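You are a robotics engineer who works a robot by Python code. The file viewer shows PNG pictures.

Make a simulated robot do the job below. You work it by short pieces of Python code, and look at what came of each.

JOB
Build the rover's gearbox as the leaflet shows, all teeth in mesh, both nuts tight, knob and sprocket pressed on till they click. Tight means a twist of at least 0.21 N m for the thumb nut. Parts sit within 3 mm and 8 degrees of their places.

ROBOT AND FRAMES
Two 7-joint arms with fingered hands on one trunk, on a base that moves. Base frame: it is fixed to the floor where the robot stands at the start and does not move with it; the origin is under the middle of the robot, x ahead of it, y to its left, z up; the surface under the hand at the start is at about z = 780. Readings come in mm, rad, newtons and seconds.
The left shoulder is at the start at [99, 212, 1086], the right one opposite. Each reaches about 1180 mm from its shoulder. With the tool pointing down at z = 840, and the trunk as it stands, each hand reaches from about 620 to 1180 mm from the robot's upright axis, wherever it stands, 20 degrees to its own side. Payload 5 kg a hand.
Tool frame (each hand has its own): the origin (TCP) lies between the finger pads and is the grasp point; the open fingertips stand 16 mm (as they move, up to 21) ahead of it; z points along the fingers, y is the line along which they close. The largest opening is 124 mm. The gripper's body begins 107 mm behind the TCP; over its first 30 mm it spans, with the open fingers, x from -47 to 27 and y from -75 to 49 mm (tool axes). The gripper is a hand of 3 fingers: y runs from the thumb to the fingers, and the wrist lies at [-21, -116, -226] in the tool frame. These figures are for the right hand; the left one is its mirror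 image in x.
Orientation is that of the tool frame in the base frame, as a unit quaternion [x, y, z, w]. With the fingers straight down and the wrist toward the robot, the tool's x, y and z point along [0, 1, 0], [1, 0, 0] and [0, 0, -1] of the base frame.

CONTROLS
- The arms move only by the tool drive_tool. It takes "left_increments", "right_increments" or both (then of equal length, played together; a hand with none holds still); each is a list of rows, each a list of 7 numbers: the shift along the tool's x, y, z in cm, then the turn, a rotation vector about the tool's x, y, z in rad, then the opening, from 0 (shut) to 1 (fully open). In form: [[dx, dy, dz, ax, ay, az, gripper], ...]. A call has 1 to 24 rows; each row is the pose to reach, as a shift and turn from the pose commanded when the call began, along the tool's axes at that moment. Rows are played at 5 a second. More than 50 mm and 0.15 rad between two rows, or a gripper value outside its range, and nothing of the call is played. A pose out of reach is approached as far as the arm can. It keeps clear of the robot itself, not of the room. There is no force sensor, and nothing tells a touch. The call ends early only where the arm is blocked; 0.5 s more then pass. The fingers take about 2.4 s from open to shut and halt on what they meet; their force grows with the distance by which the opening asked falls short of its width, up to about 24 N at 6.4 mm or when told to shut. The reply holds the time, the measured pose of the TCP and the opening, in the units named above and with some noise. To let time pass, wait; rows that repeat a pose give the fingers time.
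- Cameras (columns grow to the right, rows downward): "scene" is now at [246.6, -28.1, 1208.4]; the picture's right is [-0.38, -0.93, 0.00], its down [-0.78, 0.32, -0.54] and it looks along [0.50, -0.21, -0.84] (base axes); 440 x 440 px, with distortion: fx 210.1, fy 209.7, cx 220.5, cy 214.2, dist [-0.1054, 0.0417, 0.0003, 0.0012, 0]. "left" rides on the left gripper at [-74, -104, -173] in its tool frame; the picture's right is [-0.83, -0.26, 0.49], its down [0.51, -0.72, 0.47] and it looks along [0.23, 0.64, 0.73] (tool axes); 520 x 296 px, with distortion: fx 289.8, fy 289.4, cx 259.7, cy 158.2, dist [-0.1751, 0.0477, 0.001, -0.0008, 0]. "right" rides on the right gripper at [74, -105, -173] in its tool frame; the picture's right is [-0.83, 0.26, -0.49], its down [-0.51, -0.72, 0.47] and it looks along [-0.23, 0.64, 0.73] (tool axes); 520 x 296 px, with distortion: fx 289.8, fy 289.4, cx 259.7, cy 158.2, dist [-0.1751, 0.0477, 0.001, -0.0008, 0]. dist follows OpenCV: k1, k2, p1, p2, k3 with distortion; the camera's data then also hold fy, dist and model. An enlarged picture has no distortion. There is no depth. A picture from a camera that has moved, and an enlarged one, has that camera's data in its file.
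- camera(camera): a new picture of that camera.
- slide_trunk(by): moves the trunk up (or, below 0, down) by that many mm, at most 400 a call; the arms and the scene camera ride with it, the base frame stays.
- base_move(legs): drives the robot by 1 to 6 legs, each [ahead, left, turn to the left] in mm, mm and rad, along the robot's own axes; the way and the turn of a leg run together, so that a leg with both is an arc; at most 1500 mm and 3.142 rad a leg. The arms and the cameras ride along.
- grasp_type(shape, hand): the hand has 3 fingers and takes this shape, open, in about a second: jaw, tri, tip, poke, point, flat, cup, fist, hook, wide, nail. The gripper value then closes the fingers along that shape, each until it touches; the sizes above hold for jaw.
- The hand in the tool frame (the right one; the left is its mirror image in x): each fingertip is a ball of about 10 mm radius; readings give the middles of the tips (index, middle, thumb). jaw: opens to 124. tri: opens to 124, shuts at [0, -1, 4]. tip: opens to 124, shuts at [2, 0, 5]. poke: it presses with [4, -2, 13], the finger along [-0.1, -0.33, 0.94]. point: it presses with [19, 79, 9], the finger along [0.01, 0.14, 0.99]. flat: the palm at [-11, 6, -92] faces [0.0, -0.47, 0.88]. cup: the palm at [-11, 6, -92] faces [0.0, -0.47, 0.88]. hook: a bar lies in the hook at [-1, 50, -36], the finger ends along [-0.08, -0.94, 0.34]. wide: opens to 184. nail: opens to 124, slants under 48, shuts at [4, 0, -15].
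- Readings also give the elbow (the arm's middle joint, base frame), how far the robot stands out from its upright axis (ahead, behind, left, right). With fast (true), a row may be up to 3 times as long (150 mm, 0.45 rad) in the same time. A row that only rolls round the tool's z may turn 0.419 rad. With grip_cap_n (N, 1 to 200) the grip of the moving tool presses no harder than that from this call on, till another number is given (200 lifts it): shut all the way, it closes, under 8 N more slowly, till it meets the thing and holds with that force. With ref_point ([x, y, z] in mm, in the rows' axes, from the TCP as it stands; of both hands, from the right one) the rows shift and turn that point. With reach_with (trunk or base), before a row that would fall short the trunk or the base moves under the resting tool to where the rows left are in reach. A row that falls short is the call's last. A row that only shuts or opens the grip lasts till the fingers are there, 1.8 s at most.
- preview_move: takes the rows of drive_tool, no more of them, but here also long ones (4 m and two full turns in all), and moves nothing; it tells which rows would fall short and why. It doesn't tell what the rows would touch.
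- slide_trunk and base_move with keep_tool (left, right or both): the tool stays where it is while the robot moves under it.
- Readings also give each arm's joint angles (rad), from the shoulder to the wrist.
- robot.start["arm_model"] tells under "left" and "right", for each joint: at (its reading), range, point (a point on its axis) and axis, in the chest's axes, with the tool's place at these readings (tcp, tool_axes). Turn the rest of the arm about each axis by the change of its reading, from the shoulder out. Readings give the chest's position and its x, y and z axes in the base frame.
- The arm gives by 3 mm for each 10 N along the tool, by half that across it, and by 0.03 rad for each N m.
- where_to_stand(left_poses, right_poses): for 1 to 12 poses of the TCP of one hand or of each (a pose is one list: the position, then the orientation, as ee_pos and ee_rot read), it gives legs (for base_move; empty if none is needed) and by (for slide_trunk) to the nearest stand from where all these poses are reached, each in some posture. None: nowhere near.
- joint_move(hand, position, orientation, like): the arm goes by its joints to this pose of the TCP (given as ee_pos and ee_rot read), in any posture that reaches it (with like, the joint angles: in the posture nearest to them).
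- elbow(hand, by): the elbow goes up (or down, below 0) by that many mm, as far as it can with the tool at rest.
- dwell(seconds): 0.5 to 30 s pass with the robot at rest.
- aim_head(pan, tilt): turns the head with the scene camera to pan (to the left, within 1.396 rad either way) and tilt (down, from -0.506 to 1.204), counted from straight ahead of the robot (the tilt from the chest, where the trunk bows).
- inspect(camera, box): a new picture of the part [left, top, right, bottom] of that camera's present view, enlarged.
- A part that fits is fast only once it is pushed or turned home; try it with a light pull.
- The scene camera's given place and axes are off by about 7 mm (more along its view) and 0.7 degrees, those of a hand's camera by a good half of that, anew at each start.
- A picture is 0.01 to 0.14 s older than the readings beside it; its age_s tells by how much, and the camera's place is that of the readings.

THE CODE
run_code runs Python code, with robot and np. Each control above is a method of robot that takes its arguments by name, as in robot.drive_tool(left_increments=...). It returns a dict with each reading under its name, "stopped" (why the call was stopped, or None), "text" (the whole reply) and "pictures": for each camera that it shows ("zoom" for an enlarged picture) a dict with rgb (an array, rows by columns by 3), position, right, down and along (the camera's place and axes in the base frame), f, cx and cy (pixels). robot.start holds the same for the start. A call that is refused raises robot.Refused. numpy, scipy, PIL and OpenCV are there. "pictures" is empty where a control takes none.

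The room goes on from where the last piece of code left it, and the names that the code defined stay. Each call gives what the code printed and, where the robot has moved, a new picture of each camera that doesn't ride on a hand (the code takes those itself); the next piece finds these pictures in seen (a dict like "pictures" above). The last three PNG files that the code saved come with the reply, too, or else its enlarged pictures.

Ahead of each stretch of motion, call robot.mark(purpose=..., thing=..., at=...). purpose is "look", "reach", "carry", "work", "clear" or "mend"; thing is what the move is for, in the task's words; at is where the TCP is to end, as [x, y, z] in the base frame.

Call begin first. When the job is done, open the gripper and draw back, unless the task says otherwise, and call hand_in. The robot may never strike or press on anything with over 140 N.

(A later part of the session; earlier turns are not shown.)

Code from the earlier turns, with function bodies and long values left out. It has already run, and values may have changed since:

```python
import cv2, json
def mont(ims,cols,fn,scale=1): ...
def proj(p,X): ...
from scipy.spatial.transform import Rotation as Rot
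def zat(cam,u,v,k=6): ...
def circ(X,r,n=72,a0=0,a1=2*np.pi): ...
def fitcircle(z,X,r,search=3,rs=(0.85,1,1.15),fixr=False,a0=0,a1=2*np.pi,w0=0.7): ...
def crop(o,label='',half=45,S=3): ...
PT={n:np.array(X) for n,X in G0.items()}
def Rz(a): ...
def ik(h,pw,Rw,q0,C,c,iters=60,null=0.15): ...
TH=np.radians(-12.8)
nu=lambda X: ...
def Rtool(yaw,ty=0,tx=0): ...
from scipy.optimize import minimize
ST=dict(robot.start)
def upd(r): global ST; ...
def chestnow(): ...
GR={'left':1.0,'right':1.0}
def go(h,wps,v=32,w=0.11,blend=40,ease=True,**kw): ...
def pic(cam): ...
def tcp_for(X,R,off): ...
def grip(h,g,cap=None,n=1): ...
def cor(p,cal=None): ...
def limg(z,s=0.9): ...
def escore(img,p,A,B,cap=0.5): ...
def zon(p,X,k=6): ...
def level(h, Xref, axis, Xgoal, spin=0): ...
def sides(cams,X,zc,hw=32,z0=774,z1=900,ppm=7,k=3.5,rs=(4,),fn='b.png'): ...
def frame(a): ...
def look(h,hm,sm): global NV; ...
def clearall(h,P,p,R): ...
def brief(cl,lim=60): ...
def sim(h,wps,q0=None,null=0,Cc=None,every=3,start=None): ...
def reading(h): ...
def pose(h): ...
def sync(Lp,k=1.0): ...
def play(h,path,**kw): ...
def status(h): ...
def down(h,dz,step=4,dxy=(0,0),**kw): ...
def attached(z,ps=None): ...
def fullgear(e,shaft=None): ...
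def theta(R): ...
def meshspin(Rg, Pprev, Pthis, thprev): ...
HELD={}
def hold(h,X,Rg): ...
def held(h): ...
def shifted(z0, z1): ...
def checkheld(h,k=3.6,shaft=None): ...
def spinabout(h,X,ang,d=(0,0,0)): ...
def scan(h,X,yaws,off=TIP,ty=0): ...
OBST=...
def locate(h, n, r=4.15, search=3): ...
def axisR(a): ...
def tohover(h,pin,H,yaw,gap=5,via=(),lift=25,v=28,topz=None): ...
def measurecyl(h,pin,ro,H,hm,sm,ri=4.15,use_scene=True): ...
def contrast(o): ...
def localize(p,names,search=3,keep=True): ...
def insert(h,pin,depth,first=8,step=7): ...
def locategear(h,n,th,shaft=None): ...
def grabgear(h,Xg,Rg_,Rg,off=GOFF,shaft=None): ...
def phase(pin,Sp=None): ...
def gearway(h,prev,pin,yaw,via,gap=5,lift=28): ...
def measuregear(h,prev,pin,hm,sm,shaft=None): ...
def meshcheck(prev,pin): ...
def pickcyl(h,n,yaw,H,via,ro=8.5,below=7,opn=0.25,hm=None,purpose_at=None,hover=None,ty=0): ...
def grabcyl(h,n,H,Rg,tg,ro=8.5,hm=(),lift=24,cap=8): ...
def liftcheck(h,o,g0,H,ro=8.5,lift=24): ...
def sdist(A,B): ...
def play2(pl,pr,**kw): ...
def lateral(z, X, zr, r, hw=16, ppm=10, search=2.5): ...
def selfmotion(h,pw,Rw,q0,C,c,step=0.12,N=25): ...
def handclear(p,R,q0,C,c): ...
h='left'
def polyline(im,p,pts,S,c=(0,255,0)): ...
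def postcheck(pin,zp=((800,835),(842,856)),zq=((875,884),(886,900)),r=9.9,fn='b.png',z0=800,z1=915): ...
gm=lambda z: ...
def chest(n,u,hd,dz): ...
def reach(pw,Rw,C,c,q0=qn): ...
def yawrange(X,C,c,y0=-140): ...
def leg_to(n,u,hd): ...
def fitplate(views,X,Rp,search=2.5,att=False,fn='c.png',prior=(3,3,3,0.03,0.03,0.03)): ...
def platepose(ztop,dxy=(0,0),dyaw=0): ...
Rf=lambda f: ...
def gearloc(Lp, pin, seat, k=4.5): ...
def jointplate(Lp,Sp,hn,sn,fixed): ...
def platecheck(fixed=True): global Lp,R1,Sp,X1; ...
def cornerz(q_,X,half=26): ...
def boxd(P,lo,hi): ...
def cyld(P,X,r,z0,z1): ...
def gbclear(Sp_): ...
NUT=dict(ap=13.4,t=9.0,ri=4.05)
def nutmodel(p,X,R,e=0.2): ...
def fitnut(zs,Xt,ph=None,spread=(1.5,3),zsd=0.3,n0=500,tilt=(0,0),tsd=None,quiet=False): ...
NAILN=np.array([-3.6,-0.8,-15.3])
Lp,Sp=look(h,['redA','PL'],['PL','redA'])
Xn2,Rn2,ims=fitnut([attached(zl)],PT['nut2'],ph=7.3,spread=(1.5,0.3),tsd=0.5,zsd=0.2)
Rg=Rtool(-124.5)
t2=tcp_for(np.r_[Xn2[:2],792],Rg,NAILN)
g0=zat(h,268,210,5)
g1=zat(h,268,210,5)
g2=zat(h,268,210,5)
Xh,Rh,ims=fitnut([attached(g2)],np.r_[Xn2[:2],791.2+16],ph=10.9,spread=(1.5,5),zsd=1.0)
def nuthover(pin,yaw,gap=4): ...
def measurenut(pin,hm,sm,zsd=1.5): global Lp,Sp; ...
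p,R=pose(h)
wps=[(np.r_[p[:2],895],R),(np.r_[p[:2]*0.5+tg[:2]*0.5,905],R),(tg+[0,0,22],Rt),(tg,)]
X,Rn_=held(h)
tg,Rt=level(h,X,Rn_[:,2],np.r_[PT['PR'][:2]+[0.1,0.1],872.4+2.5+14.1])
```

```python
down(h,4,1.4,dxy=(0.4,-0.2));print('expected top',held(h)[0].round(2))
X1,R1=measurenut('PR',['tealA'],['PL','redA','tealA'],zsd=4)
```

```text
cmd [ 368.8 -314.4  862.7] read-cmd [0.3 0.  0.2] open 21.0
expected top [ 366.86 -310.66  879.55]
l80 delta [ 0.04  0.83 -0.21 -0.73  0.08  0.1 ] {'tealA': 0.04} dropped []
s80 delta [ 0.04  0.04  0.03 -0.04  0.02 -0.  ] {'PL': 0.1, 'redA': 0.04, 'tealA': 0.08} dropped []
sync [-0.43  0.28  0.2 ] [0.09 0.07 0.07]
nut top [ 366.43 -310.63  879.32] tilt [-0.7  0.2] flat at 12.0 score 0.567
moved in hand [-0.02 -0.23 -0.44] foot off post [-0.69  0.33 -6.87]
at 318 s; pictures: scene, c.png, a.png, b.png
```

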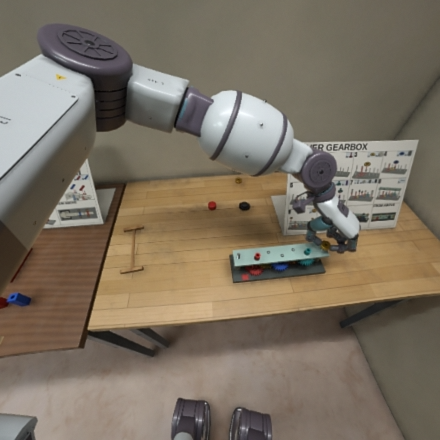

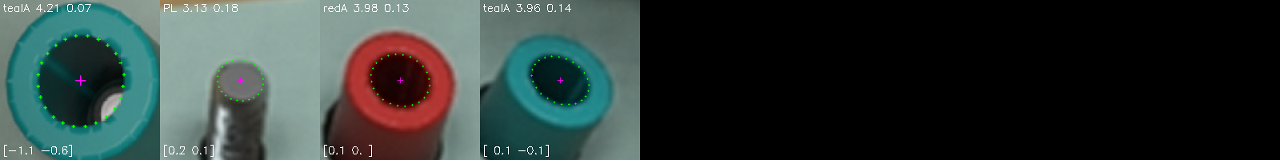

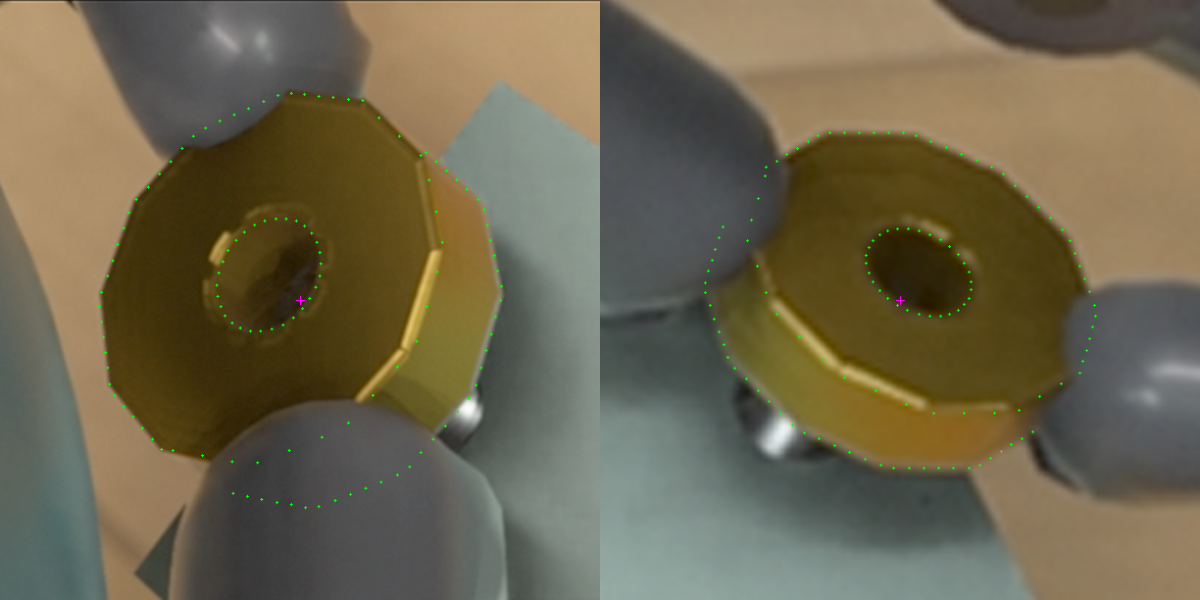

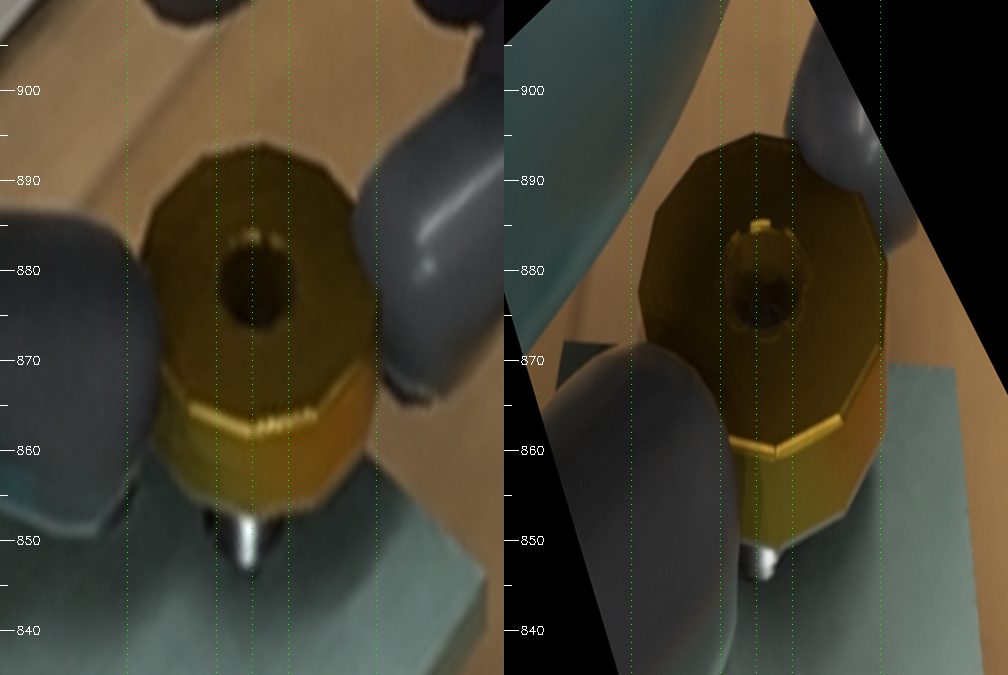

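```python
down(h,5,1.4,dxy=(0.4,-0.1));print('expected top',held(h)[0].round(2))
X1,R1=measurenut('PR',['tealA'],['PL','redA','tealA'],zsd=4)
```

```text
cmd [ 368.8 -314.3  857.9] read-cmd [ 1.   1.1 -0.6] open 20.6
expected top [ 366.83 -310.73  874.32]
l81 delta [ 0.09 -0.7   0.15  0.61  0.06 -0.12] {'tealA': 0.04} dropped []
s81 delta [-0.03  0.02 -0.   -0.03 -0.03  0.04] {'redA': 0.07, 'tealA': 0.07} dropped ['PL']
sync [ 0.68 -0.42 -0.45] [-0.04  0.03  0.  ]
nut top [ 367.17 -310.45  874.08] tilt [-0.1 -0.1] flat at 13.7 score 0.603
moved in hand [-0.35  0.69  0.21] foot off post [ -0.12   0.59 -12.1 ]
at 319 s; pictures: scene, c.png, a.png, b.png
```

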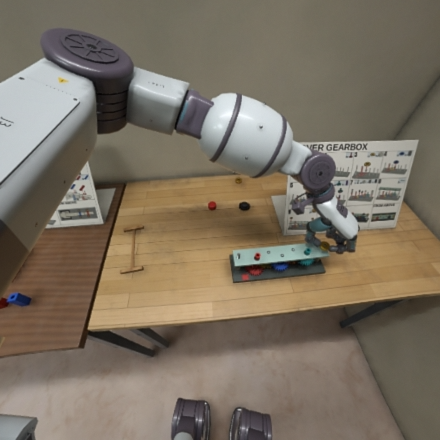

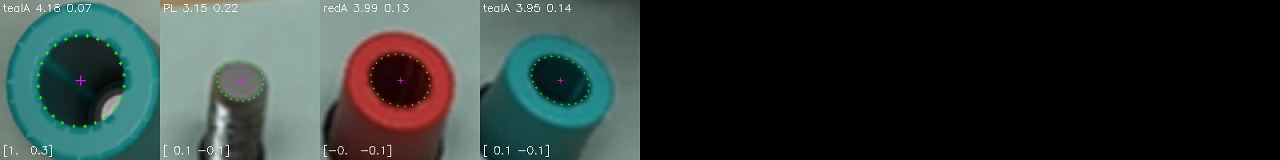

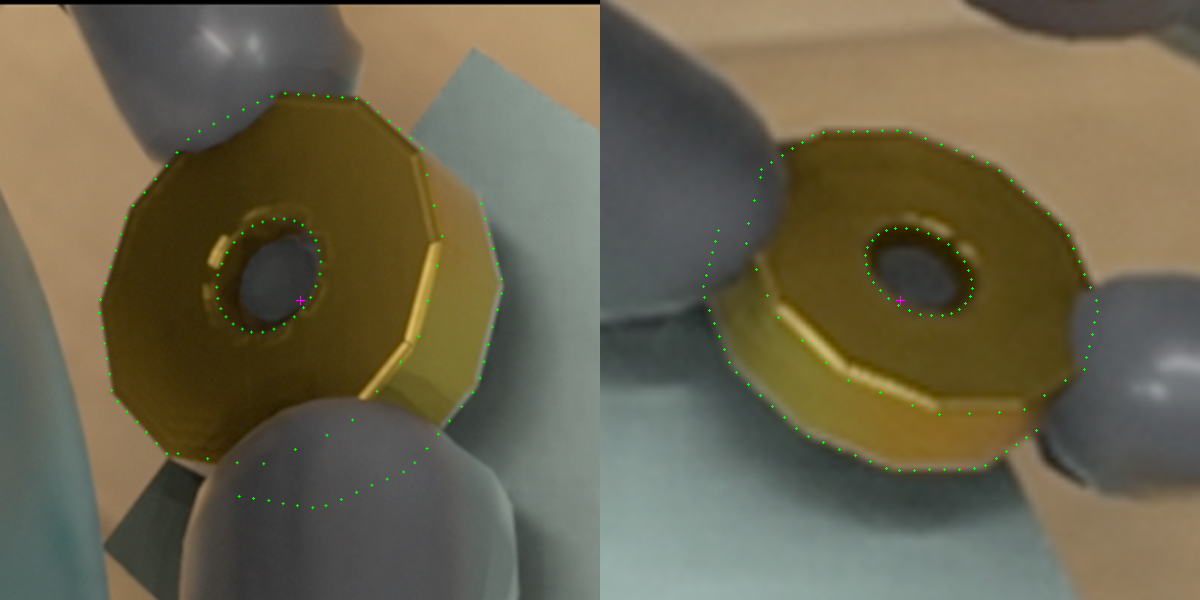

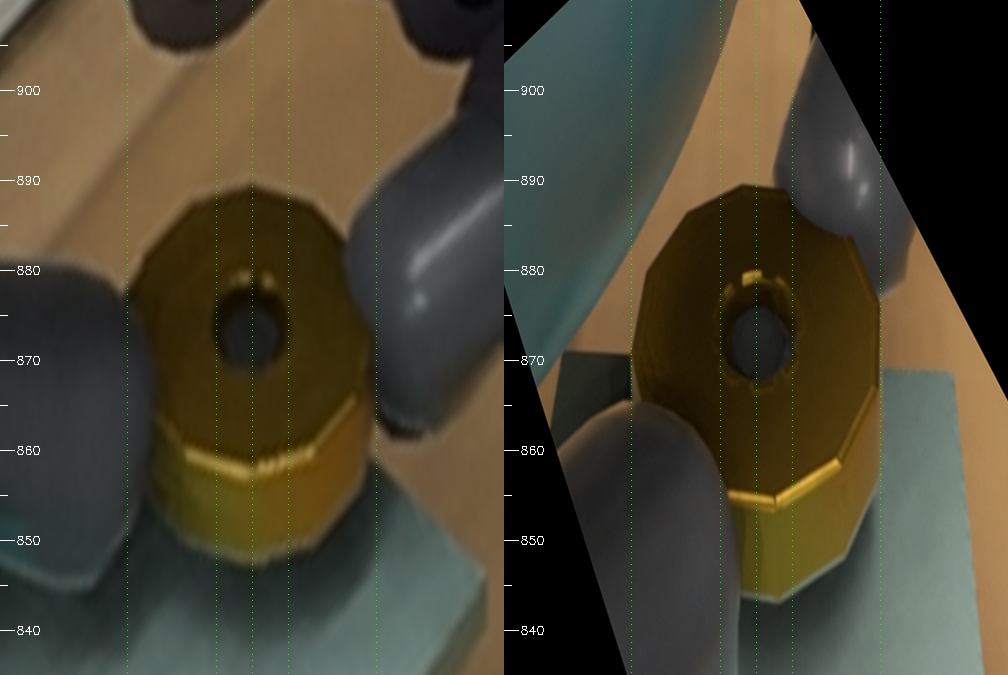

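```python
down(h,3.5,1.2,dxy=(0,0.2));print('expected top',held(h)[0].round(2))
X1,R1=measurenut('PR',['tealA'],['PL','redA','tealA'],zsd=4)
```

```text
cmd [ 369.4 -314.5  853.9] read-cmd [-0.8 -0.   1.3] open 20.7
expected top [ 367.17 -310.25  870.58]
l82 delta [ 0.46  0.63 -0.23 -0.59  0.44 -0.03] {'tealA': 0.04} dropped []
s82 delta [ 0.03  0.05  0.05 -0.04 -0.02 -0.05] {'PL': 0.18, 'redA': 0.08, 'tealA': 0.16} dropped []
sync [-0.17  0.16  1.98] [-0.01 -0.01  0.01]
nut top [ 366.99 -310.36  872.64] tilt [-1.2  1.6] flat at 14.4 score 0.567
moved in hand [-0.   -0.27  0.08] foot off post [ -0.03   0.24 -13.54]
at 320 s; pictures: scene, c.png, a.png, b.png
```

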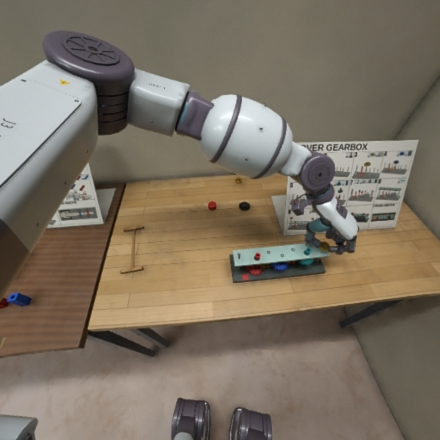

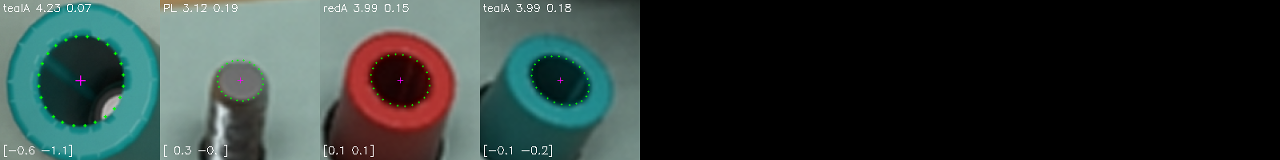

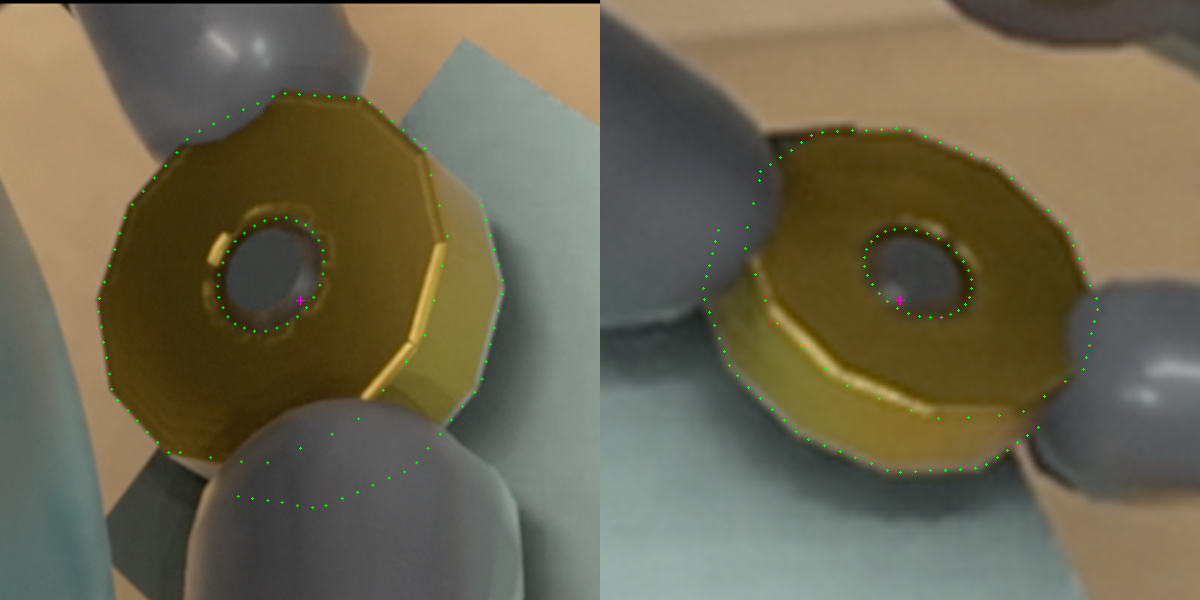

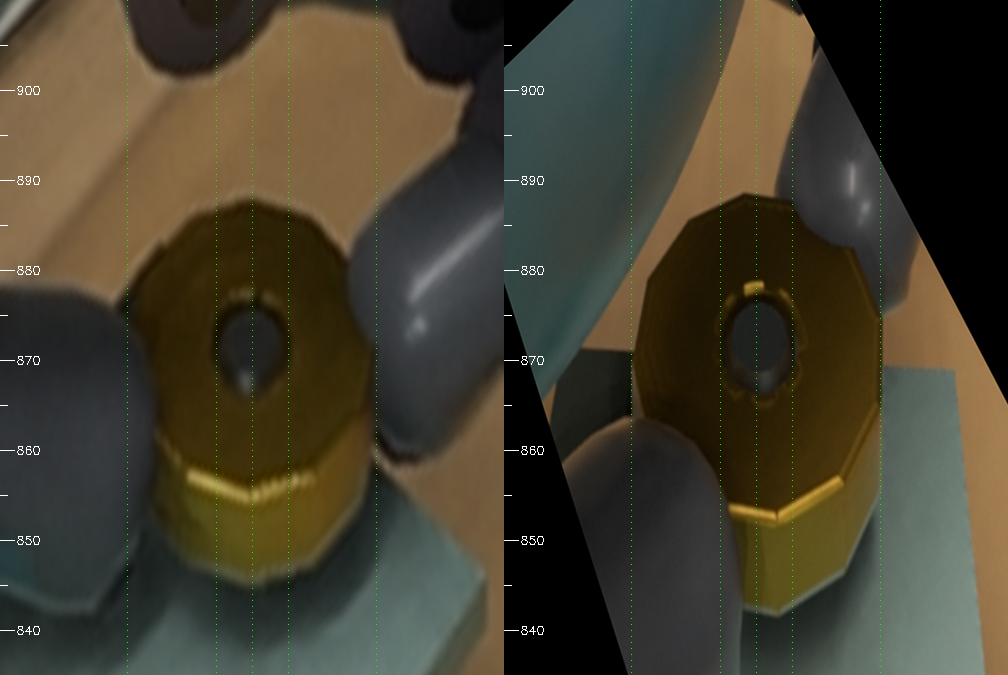

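```python
def yawof(R): return np.degrees(np.arctan2(R[1,1],R[0,1])-TH)
def turnpath(axis,deg,dz=0,w=0.13,g=None,start=None):
    p,R=pose(h) if start is None else start;T=abs(np.radians(deg))/w;N=int(np.ceil(T+1.2))
    wt=np.minimum(1,np.minimum((np.arange(N)+0.8)/1.8,(N-np.arange(N)-0.2)/1.8));ss=np.cumsum(wt)/wt.sum();A=np.r_[axis[:2],0];out=[]
    for s in ss:
        Q=Rz(np.radians(deg)*s);out.append((A+Q@(p-A)+[0,0,dz*s],Q@R,GR[h] if g is None else g))
    return out
def simpath(path,every=4,q=None):
    q=np.array(ST[h+'_joint angles']) if q is None else q;C,c=chestnow()
    for i,(p,R,g) in enumerate(path):
        q,e,m,P=ik(h,p,R,q,C,c,iters=12,null=0)
        if i%every==0 or i==len(path)-1: print(i,'yaw %.0f'%yawof(R),'err %.0f marg %.2f'%(e,m),q.round(2),'E',nu(P[3]),brief(clearall(h,P,p,R)))
    return q
AX=np.array([367.15,-310.6]);path=turnpath(AX,-100,dz=-0.4);simpath(path)
robot.mark(purpose='work',thing='first thumb nut',at=[float(x) for x in path[-1][0]])
play(h,path);status(h)
X1,R1=measurenut('PR',['tealA','redA','PL'],['PL','redA'],zsd=3)
```

```text
0 yaw -123 err 0 marg 0.58 [ 2.14  0.18 -1.97  1.69  2.09 -0.65 -0.73] E [ 537.  265. 1250.] {'cam': (57, 0)}
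4 yaw -152 err 0 marg 0.51 [ 2.03  0.11 -1.84  1.5   2.2  -1.05 -1.27] E [ 531.  230. 1200.] {'cam': (44, 0)}
8 yaw 179 err 0 marg 0.39 [ 2.01 -0.01 -1.81  1.35  2.22 -1.39 -1.69] E [ 516.  174. 1189.] {'cam': (21, 0)}
12 yaw 151 err 0 marg 0.27 [ 2.01 -0.13 -1.83  1.27  2.15 -1.65 -2.07] E [ 497.  123. 1192.] {'cam': (35, 0)}
14 yaw 140 err 0 marg 0.24 [ 2.02 -0.16 -1.85  1.26  2.11 -1.71 -2.21] E [ 490.  109. 1196.] {'cam': (44, 0)}
left cmd [ 363.1 -312.   855.5] read-cmd [-0.3 -0.1 -0.7] nu [ 423.2 -223.8] yaw 140.2 tilt [-1.83 -0.26] open 21.0 q [ 1.904 -0.138 -1.698  1.264  1.958 -1.822 -2.154] E [ 489.  118. 1148.] {'cam': (36, 0)} t 323.7
l83 delta [-0.09 -0.98 -0.07  0.92  0.07  0.61] {'tealA': 0.08, 'redA': 0.05} dropped []
s83 delta [ 0.01  0.04  0.   -0.05  0.   -0.  ] {'PL': 0.1, 'redA': 0.08} dropped []
sync [-0.74  0.54 -1.47] [-0.   -0.14 -0.18]
nut top [ 367.21 -310.57  872.42] tilt [0.1 1.6] flat at 3.1 score 0.444
moved in hand [ 0.57 -0.62  1.64] foot off post [ -0.11   0.04 -13.76]
at 324 s; pictures: scene, c.png, a.png, b.png
```

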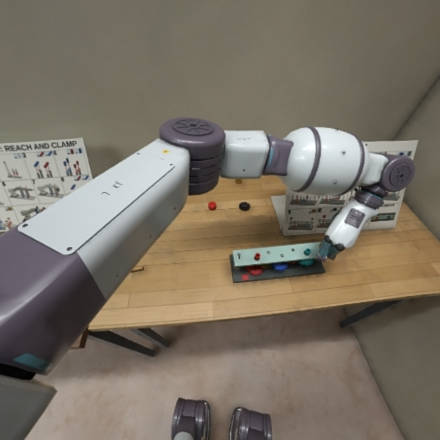

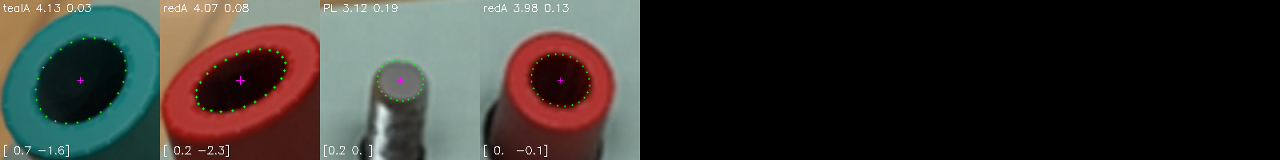

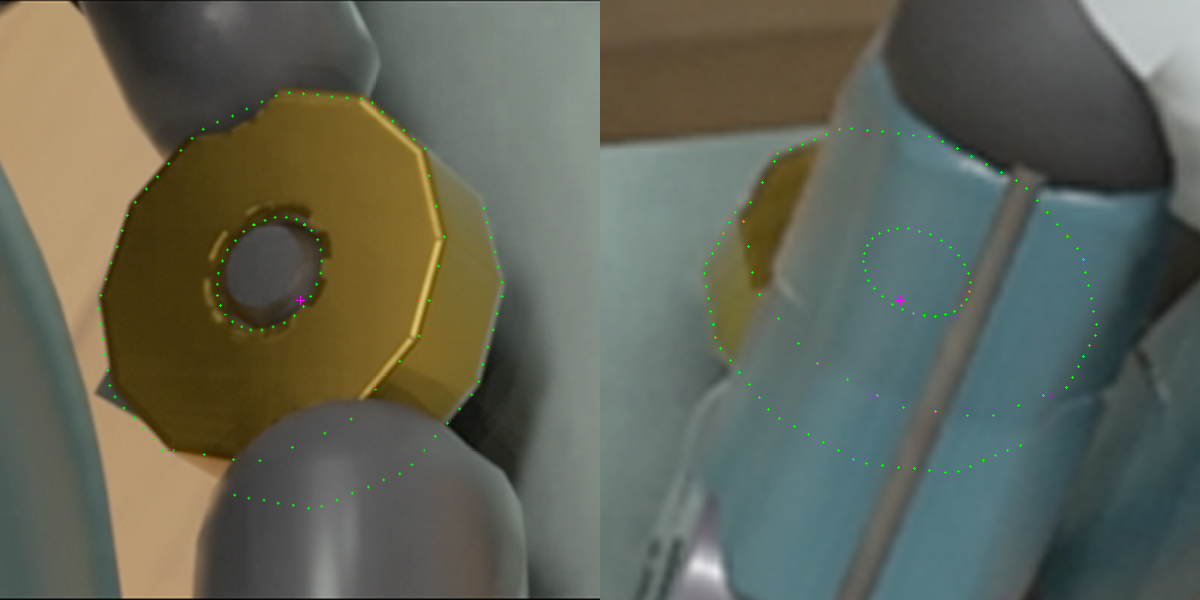

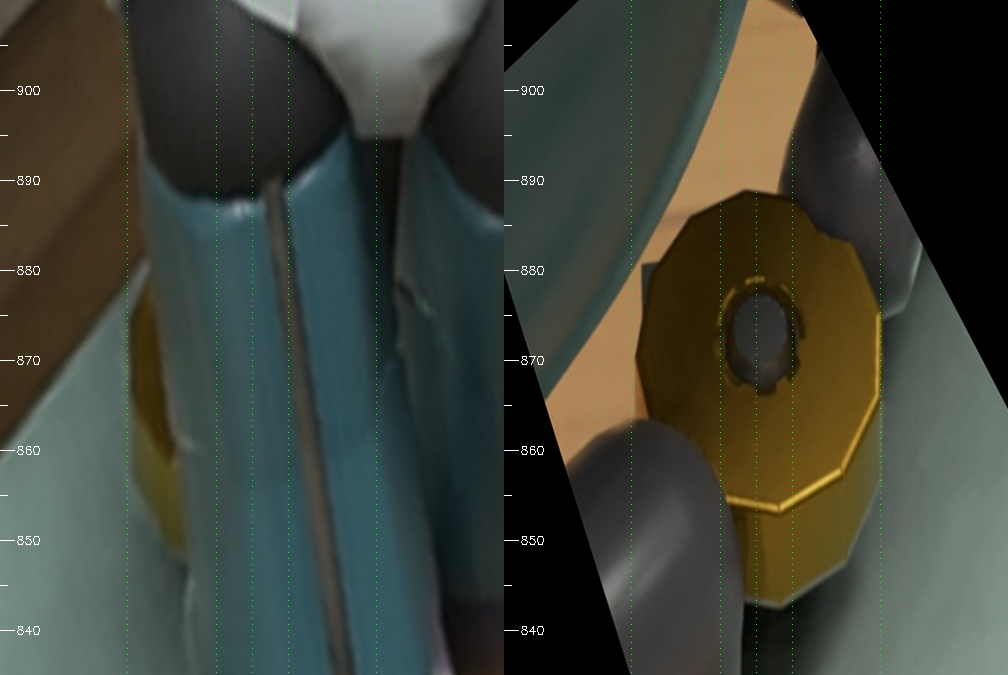

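```python
def nutheight(pin,zguess,ph=None,img=False,z=None):
    # height of the nut's top from its parallax against the post's tip, in the hand camera
    z=z or attached(zat(h,268,208,5));p=cor(z)
    o=fitcircle(z,np.r_[PT[pin][:2],872.4],3.0,search=2.4,rs=(1,),fixr=True);A=o['X'];I=limg(z,0.9)
    def sc(x,e=0.2): return -escore(I,p,*nutmodel(p,np.r_[A[:2]+x[2:4],x[0]],Rz(np.radians(x[1])),e),cap=0.35)+0.02*(x[2]**2+x[3]**2)/0.1**2
    G=[(sc(np.array([zz,a_,0,0]),0.35),zz,a_) for zz in np.arange(zguess-2.4,zguess+2.41,0.3) for a_ in range(0,30,3)];_,zz,a_=min(G)
    x0=np.array([zz,a_,0,0.]);f=minimize(sc,x0,method='Nelder-Mead',options=dict(xatol=0.005,fatol=1e-5,maxfev=300,initial_simplex=x0+np.r_[np.zeros((1,4)),np.diag([.2,1.5,.05,.05])]))
    X=np.r_[A[:2]+f.x[2:4],f.x[0]];A_,B_=nutmodel(p,X,Rz(np.radians(f.x[1])));ring=np.vstack([proj(p,(A_+B_)/2),o['ring']]);u,v=proj(p,X-[0,0,3])[0]
    im=cv2.resize(crop(dict(z=dict(z,rgb=np.clip((z['rgb']/255.)**0.7*255,0,255).astype(np.uint8)),u=u,v=v,ring=ring),half=125,S=2),(400,400),interpolation=cv2.INTER_AREA)
    print('nut top z %.2f flat %.1f score %.2f | post seen at'%(f.x[0],f.x[1]%30,-f.fun),(A-PT[pin])[:2].round(2),'rms %.2f'%o['rms'])
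    return f.x[0],f.x[1]%30,A,im
zt,fl,A,im=nutheight('PR',872.2);mont([im],1,'a.png',1.5)
print(HELD[h][0],ST['left_fingertips'])
NC=np.array([-3.5,-1.2,-17.0])
def nutpose(axis,ztop,yaw):
    R=Rtool(yaw);p=np.r_[axis[:2],ztop]-R@NC;p[2]=max(p[2],852.2);return p,R
st=nutpose(AX,872,-220);path=turnpath(AX,110,start=st);q=simpath(path)
```

```text
nut top z 871.56 flat 5.7 score 0.65 | post seen at [-0.6   0.83] rms 0.07
[ -5.02170099  -2.28016144 -18.2027518 ] [[-5.2, 18.0, -14.7], [13.5, -1.5, -70.5], [-3.6, -23.4, -16.1]]
0 yaw 143 err 0 marg 0.21 [ 1.89 -0.11 -1.68  1.27  1.98 -1.8  -2.13] E [ 493.  129. 1144.] {'cam': (34, 0)}
4 yaw 173 err 0 marg 0.40 [ 1.86 -0.   -1.63  1.34  2.03 -1.56 -1.72] E [ 509.  179. 1130.] {'cam': (10, 0)}
8 yaw -158 err 0 marg 0.53 [ 1.85  0.13 -1.61  1.49  1.98 -1.25 -1.27] E [ 523.  240. 1125.] {'cam': (24, 0)}
12 yaw -128 err 0 marg 0.64 [ 1.89  0.24 -1.68  1.68  1.8  -0.92 -0.71] E [ 532.  292. 1142.] {'cam': (57, 0)}
15 yaw -110 err 0 marg 0.68 [ 1.95  0.27 -1.76  1.79  1.56 -0.75 -0.23] E [ 537.  309. 1169.] {'cam': (57, 0)}
at 324 s; pictures: a.png
```

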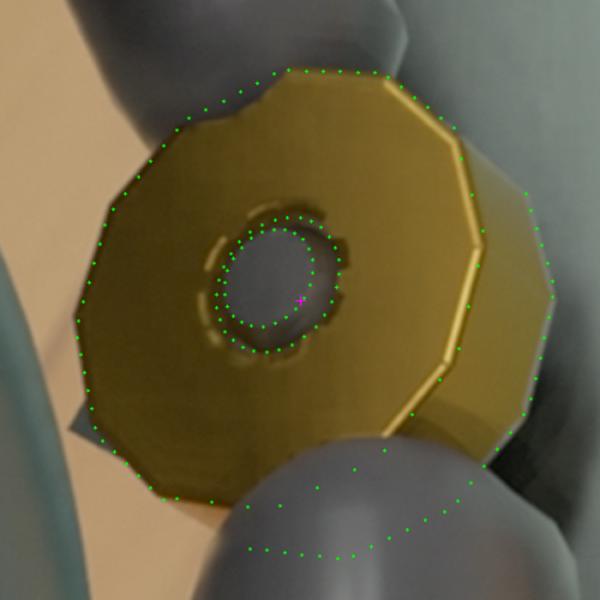

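```python
NC=np.array([-3.8,-0.7,-17.0]);OPN=0.29
def backpath(axis,ztop,y0,y1,w=0.15):
    # open hand goes from its present pose to yaw y1, blending onto the centred upright pose
    p,R=pose(h);pa,Ra=nutpose(axis,ztop,y0);dp=p-pa;dr=Rot.from_matrix(R@Ra.T).as_rotvec()
    base=turnpath(axis,y1-y0,w=w,g=OPN,start=(pa,Ra));out=[]
    for i,(pp,RR,g) in enumerate(base):
        k=max(0,1-(i+1)/3);out.append((pp+dp*k,Rot.from_rotvec(dr*k).as_matrix()@RR,g))
    return out
play(h,turnpath(AX,-9.5));grip(h,OPN,cap=7)
play(h,backpath(AX,871.4,-229.3,-110.5,w=0.145));status(h)
zt,fl,A,im=nutheight('PR',871.4);Lp=pic(h);Sp=pic('scene')
mont([cv2.resize(Lp['rgb'],(703,400)),im,cv2.resize(zon(Sp,PT['PR'],6)['rgb'],(400,400))],3,'a.png')
```

```text
left open 37.2 [[-4.0, 27.8, -15.3], [13.1, -5.1, -57.6], [-3.0, -28.8, -17.2]] [363.7, -310.9, 853.3] t 326.1
left cmd [ 369.9 -313.3  854.4] read-cmd [ 0.4 -1.1  0.1] nu [ 430.2 -223.5] yaw -110.5 tilt [0. 0.] open 37.1 q [ 1.955  0.276 -1.759  1.784  1.573 -0.742 -0.25 ] E [ 538.  310. 1167.] {'cam': (58, 0)} t 329.8
nut top z 871.92 flat 25.2 score 0.76 | post seen at [-0.62  0.48] rms 0.14
at 330 s; pictures: scene
```

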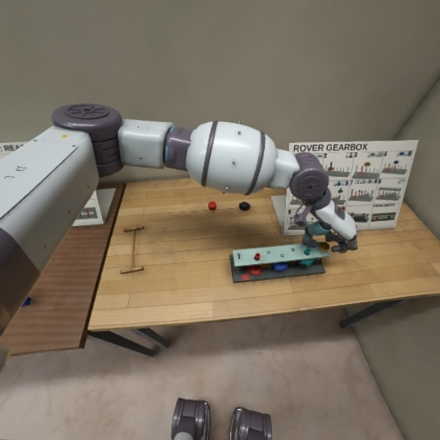

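```python
im0=im;HIST=[(0,zt)]
def stroke(axis,ztop,y0,deg,dz,cap=7,w=0.145):
    p,R=nutpose(axis,ztop,y0);play(h,[(p,R,OPN)]) if np.linalg.norm(p-pose(h)[0])>0.6 else None
    grip(h,0,cap=cap);r=play(h,turnpath(axis,-deg,dz=-dz,w=w));return r
stroke(AX,871.6,-110.5,120,0.5);status(h)
z1,f1,A1,im1=nutheight('PR',871.2)
grip(h,OPN)
play(h,backpath(AX,871.2,-230.5,-110.5,w=0.145));status(h)
zt,fl,A,im=nutheight('PR',871.2);Lp,Sp=look(h,[],['PL','redA','tealA'])
mont([im0,im1,im,cv2.resize(zon(Sp,PT['PR'],6)['rgb'],(400,400))],4,'a.png')
```

```text
left open 22.7 [[-5.3, 20.2, -15.1], [13.1, -5.1, -67.5], [-2.9, -23.1, -17.1]] [370.6, -314.4, 854.4] t 331.6
left cmd [ 363.4 -311.7  853.9] read-cmd [0.2 1.  0.3] nu [ 423.5 -223.4] yaw 129.5 tilt [0. 0.] open 22.1 q [ 1.918 -0.152 -1.714  1.271  1.927 -1.868 -2.318] E [ 487.  112. 1152.] {'cam': (47, 0)} t 335.3
nut top z 871.00 flat 7.3 score 0.70 | post seen at [-1.53  0.33] rms 0.09
left open 35.9 [[-3.1, 27.9, -15.0], [12.3, -3.3, -58.9], [-3.3, -29.0, -16.4]] [363.6, -310.9, 853.9] t 336.6
left cmd [ 369.9 -313.3  854.2] read-cmd [-0.5 -0.3  0. ] nu [ 430.2 -223.5] yaw -110.5 tilt [0. 0.] open 35.9 q [ 1.969  0.272 -1.782  1.784  1.583 -0.723 -0.244] E [ 537.  307. 1176.] {'cam': (56, 0)} t 340.3
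nut top z 871.53 flat 7.0 score 0.77 | post seen at [ 0.04 -0.3 ] rms 0.12
s84 delta [-0.02  0.03  0.01 -0.03 -0.03  0.02] {'redA': 0.02, 'tealA': 0.04} dropped ['PL']
at 340 s; pictures: scene, c.png, a.png
```

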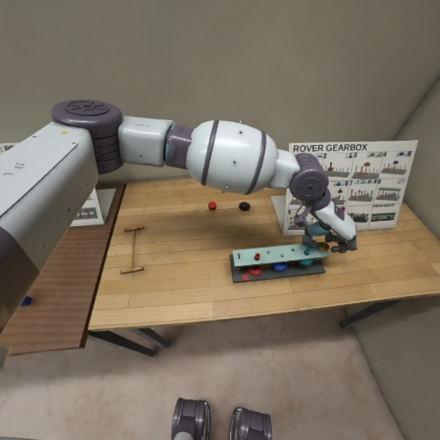

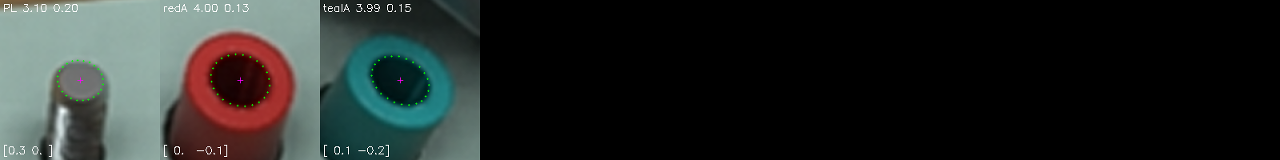

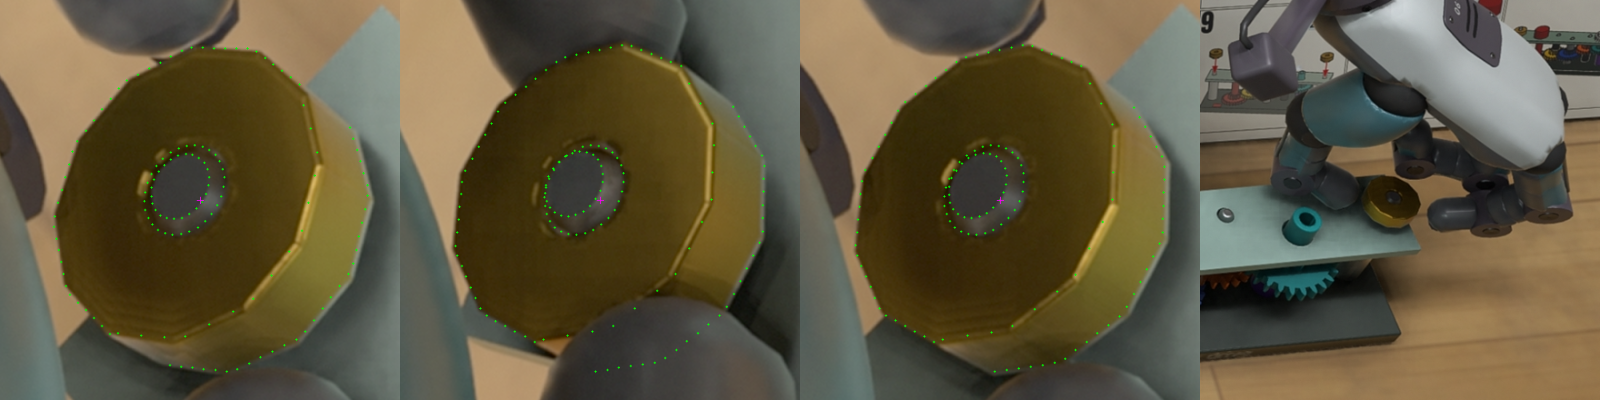

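```python
def cycle(pin,axis,y0,y1,ztop,cap=14,wt=0.2,wb=0.25):
    # shut, turn clockwise from y0 to y1, open, swing back; then measure
    p,R=pose(h)
    fw=[(p,R,0)]+turnpath(axis,y1-y0,dz=max(-0.42,852.2-p[2]),w=wt,g=0)
    play(h,fw,grip_cap_n=cap);o=ST['left_opening'];p,R=pose(h)
    play(h,[(p,R,OPN)]+backpath(axis,ztop-0.42,y1,y0,w=wb))
    z_,f_,A_,im_=nutheight(pin,ztop-0.4);print('   held at',o,'t',ST['time_s'],'q',ST['left_joint angles'],'E',ST['left_elbow'][2]);return z_,f_,A_,im_
ims=[];zt=871.5
for k in range(2):
    zt,fl,A,im=cycle('PR',AX,-110.5,-230.5,zt);ims.append(im)
Lp,Sp=look(h,[],['PL','redA','tealA'])
mont(ims+[cv2.resize(zon(Sp,PT['PR'],6)['rgb'],(400,400))],4,'a.png')
```

```text
nut top z 871.09 flat 3.8 score 0.77 | post seen at [ 0.17 -0.05] rms 0.14
   held at 18.9 t 347.8 q [1.983, 0.271, -1.798, 1.785, 1.595, -0.707, -0.243] E 1180.3
nut top z 870.69 flat 26.0 score 0.79 | post seen at [-0.9   0.07] rms 0.18
   held at 20.5 t 355.3 q [1.895, 0.284, -1.691, 1.785, 1.527, -0.81, -0.246] E 1142.2
s85 delta [-0.03  0.04 -0.   -0.04 -0.03  0.05] {'redA': 0.07, 'tealA': 0.08} dropped ['PL']
at 355 s; pictures: scene, c.png, a.png
```

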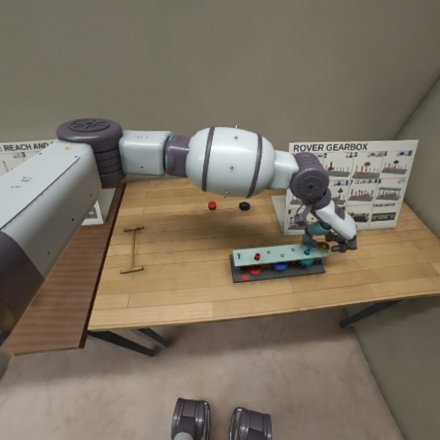

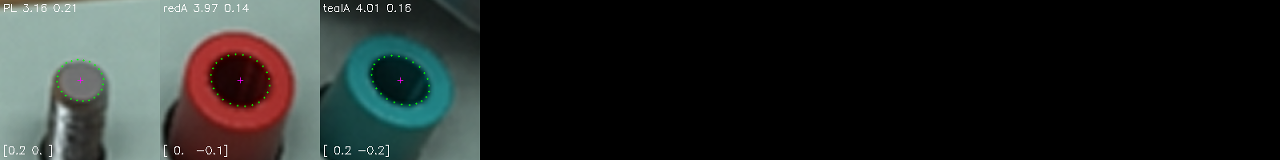

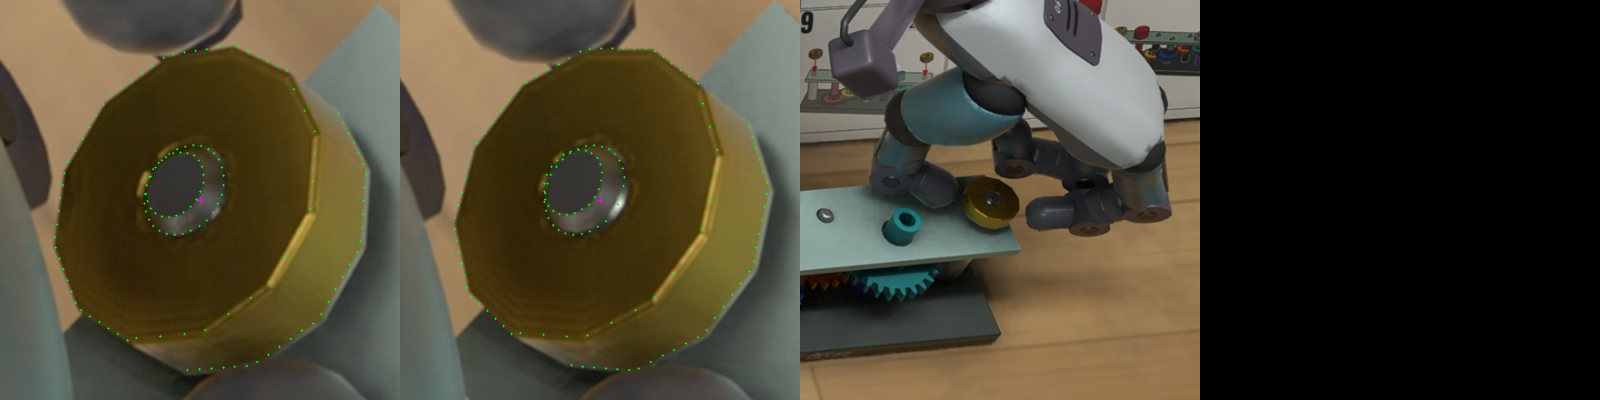

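```python
ims=[]
for k in range(8):
    z0=zt;zt,fl,A,im=cycle('PR',AX,-110.5,-230.5,zt);ims.append(im)
    if z0-zt<0.2 or zt<867.8 or np.linalg.norm((A-PT['PR'])[:2])>2.2 or ST['left_elbow'][2]<1070: break
Lp,Sp=look(h,[],['PL','redA','tealA'])
mont(ims[-7:]+[cv2.resize(zon(Sp,PT['PR'],6)['rgb'],(400,400))],4,'a.png')
```

```text
nut top z 870.31 flat 5.9 score 0.76 | post seen at [-0.85  0.05] rms 0.12
   held at 20.4 t 362.5 q [1.908, 0.283, -1.709, 1.782, 1.536, -0.794, -0.244] E 1147.9
nut top z 869.96 flat 2.6 score 0.77 | post seen at [-1.    0.16] rms 0.12
   held at 19.1 t 370.0 q [1.936, 0.281, -1.737, 1.787, 1.548, -0.768, -0.239] E 1156.7
nut top z 869.42 flat 26.8 score 0.77 | post seen at [-1.   -0.45] rms 0.12
   held at 21.5 t 377.1 q [1.943, 0.281, -1.745, 1.785, 1.56, -0.756, -0.244] E 1159.2
nut top z 869.14 flat 9.6 score 0.74 | post seen at [-0.58  0.93] rms 0.11
   held at 20.8 t 384.2 q [1.955, 0.274, -1.761, 1.784, 1.571, -0.744, -0.243] E 1166.9
nut top z 868.70 flat 4.4 score 0.77 | post seen at [-0.23 -0.28] rms 0.11
   held at 20.4 t 391.7 q [1.965, 0.272, -1.782, 1.782, 1.583, -0.723, -0.244] E 1175.2
nut top z 868.28 flat 26.3 score 0.77 | post seen at [-0.6  -0.04] rms 0.12
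   held at 20.3 t 399.2 q [1.984, 0.271, -1.794, 1.784, 1.595, -0.714, -0.246] E 1178.4
nut top z 867.30 flat 7.8 score 0.76 | post seen at [-0.42  0.55] rms 0.13
   held at 20.3 t 406.1 q [1.895, 0.286, -1.696, 1.784, 1.529, -0.801, -0.244] E 1141.8
s86 delta [-0.02  0.01  0.02 -0.01 -0.04  0.01] {'redA': 0.03, 'tealA': 0.05} dropped ['PL']
at 406 s; pictures: scene, c.png, a.png
```

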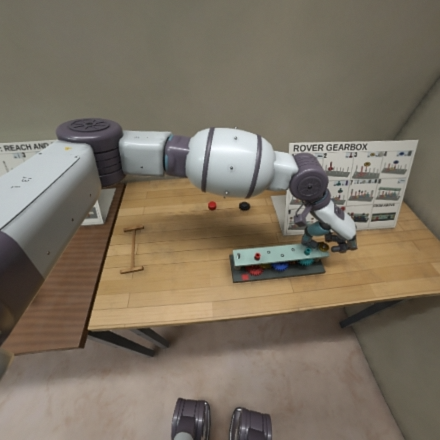

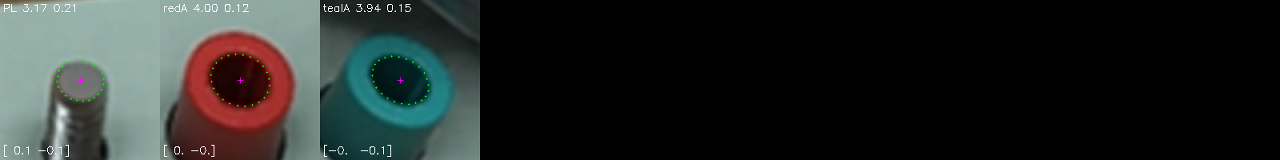

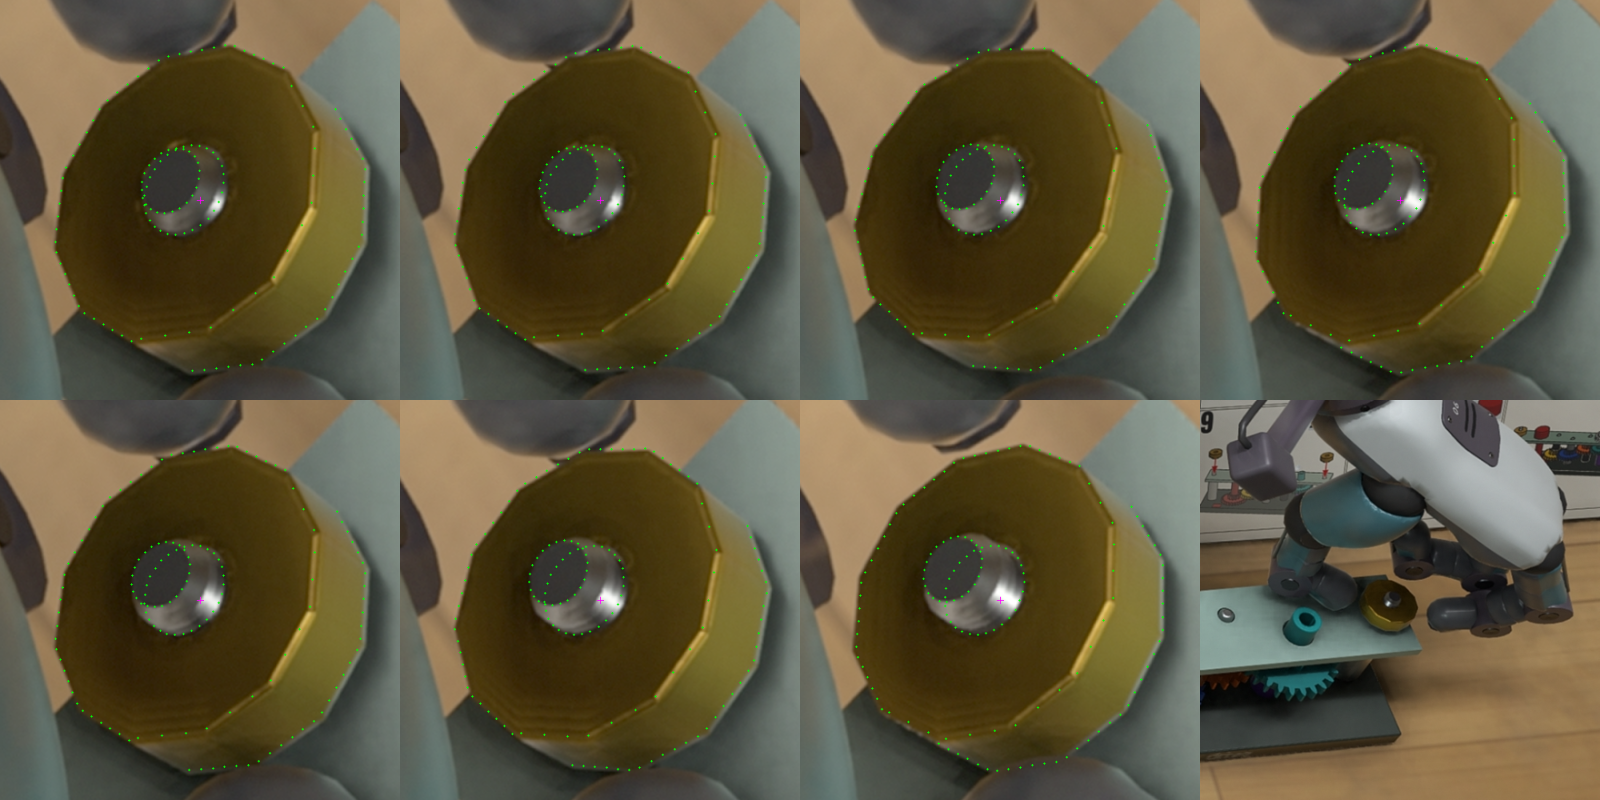

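```python
def nutmodel(p,X,R,e=0.2):
    ap,t,ri,N=NUT['ap'],NUT['t'],NUT['ri'],NUT.get('N',12);A=[];B=[];hw=ap*np.tan(np.pi/N);s=np.linspace(-0.9,0.9,6)*hw;cam=R.T@(p['position']-X)
    for k in range(N):
        n=np.array([np.cos(k*2*np.pi/N),np.sin(k*2*np.pi/N),0]);tt=np.array([-n[1],n[0],0]);P=n*ap+s[:,None]*tt
        if (cam-n*ap)@n>0:
            A.append(P-n*e-[0,0,t-0.3]);B.append(P+n*e-[0,0,t-0.3])
            A.append(P-n*(e+0.1)-[0,0,0.25]);B.append(P+n*(e-0.1)-[0,0,0.55])
        else: A.append(P-n*e-[0,0,0.3]);B.append(P+n*e-[0,0,0.3])
    if NUT.get('bore',True): A.append(circ([0,0,-0.2],ri-e,30));B.append(circ([0,0,-0.2],ri+e,30))
    return np.vstack(A)@R.T+X,np.vstack(B)@R.T+X
z=attached(zat(h,268,214,4.5));p_=cor(z);I=limg(z,0.9);NUT['bore']=False
for N in(11,12,13,14,16):
    NUT['N']=N;best_=None
    for a0 in np.arange(0,360/N,360/N/4):
        def sc(x):
            NUT['ap']=x[3];NUT['t']=x[4];return -escore(I,p_,*nutmodel(p_,np.r_[A[:2]+x[:2],867.6],Rz(np.radians(x[2])),0.15),cap=0.35)
        x0=np.array([0,0,a0,13.55,9.]);f=minimize(sc,x0,method='Nelder-Mead',options=dict(maxfev=250,initial_simplex=x0+np.r_[np.zeros((1,5)),np.diag([.2,.2,3,.15,.3])]))
        if best_ is None or f.fun<best_.fun: best_=f
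    print(N,round(-best_.fun,3),best_.x.round(2))
mont([np.clip((z['rgb']/255.)**0.7*255,0,255).astype(np.uint8)],1,'a.png',3)
```

```text
11 0.728 [ 0.12  0.11 -3.75 13.5   9.4 ]
12 0.777 [ 0.16  0.09  7.08 13.57  9.44]
13 0.739 [ 0.14  0.1  16.66 13.56  9.48]
14 0.742 [ 0.11  0.08 -3.06 13.57  9.45]
16 0.748 [ 0.16  0.01 -1.22 13.6   9.57]
at 406 s; pictures: a.png
```

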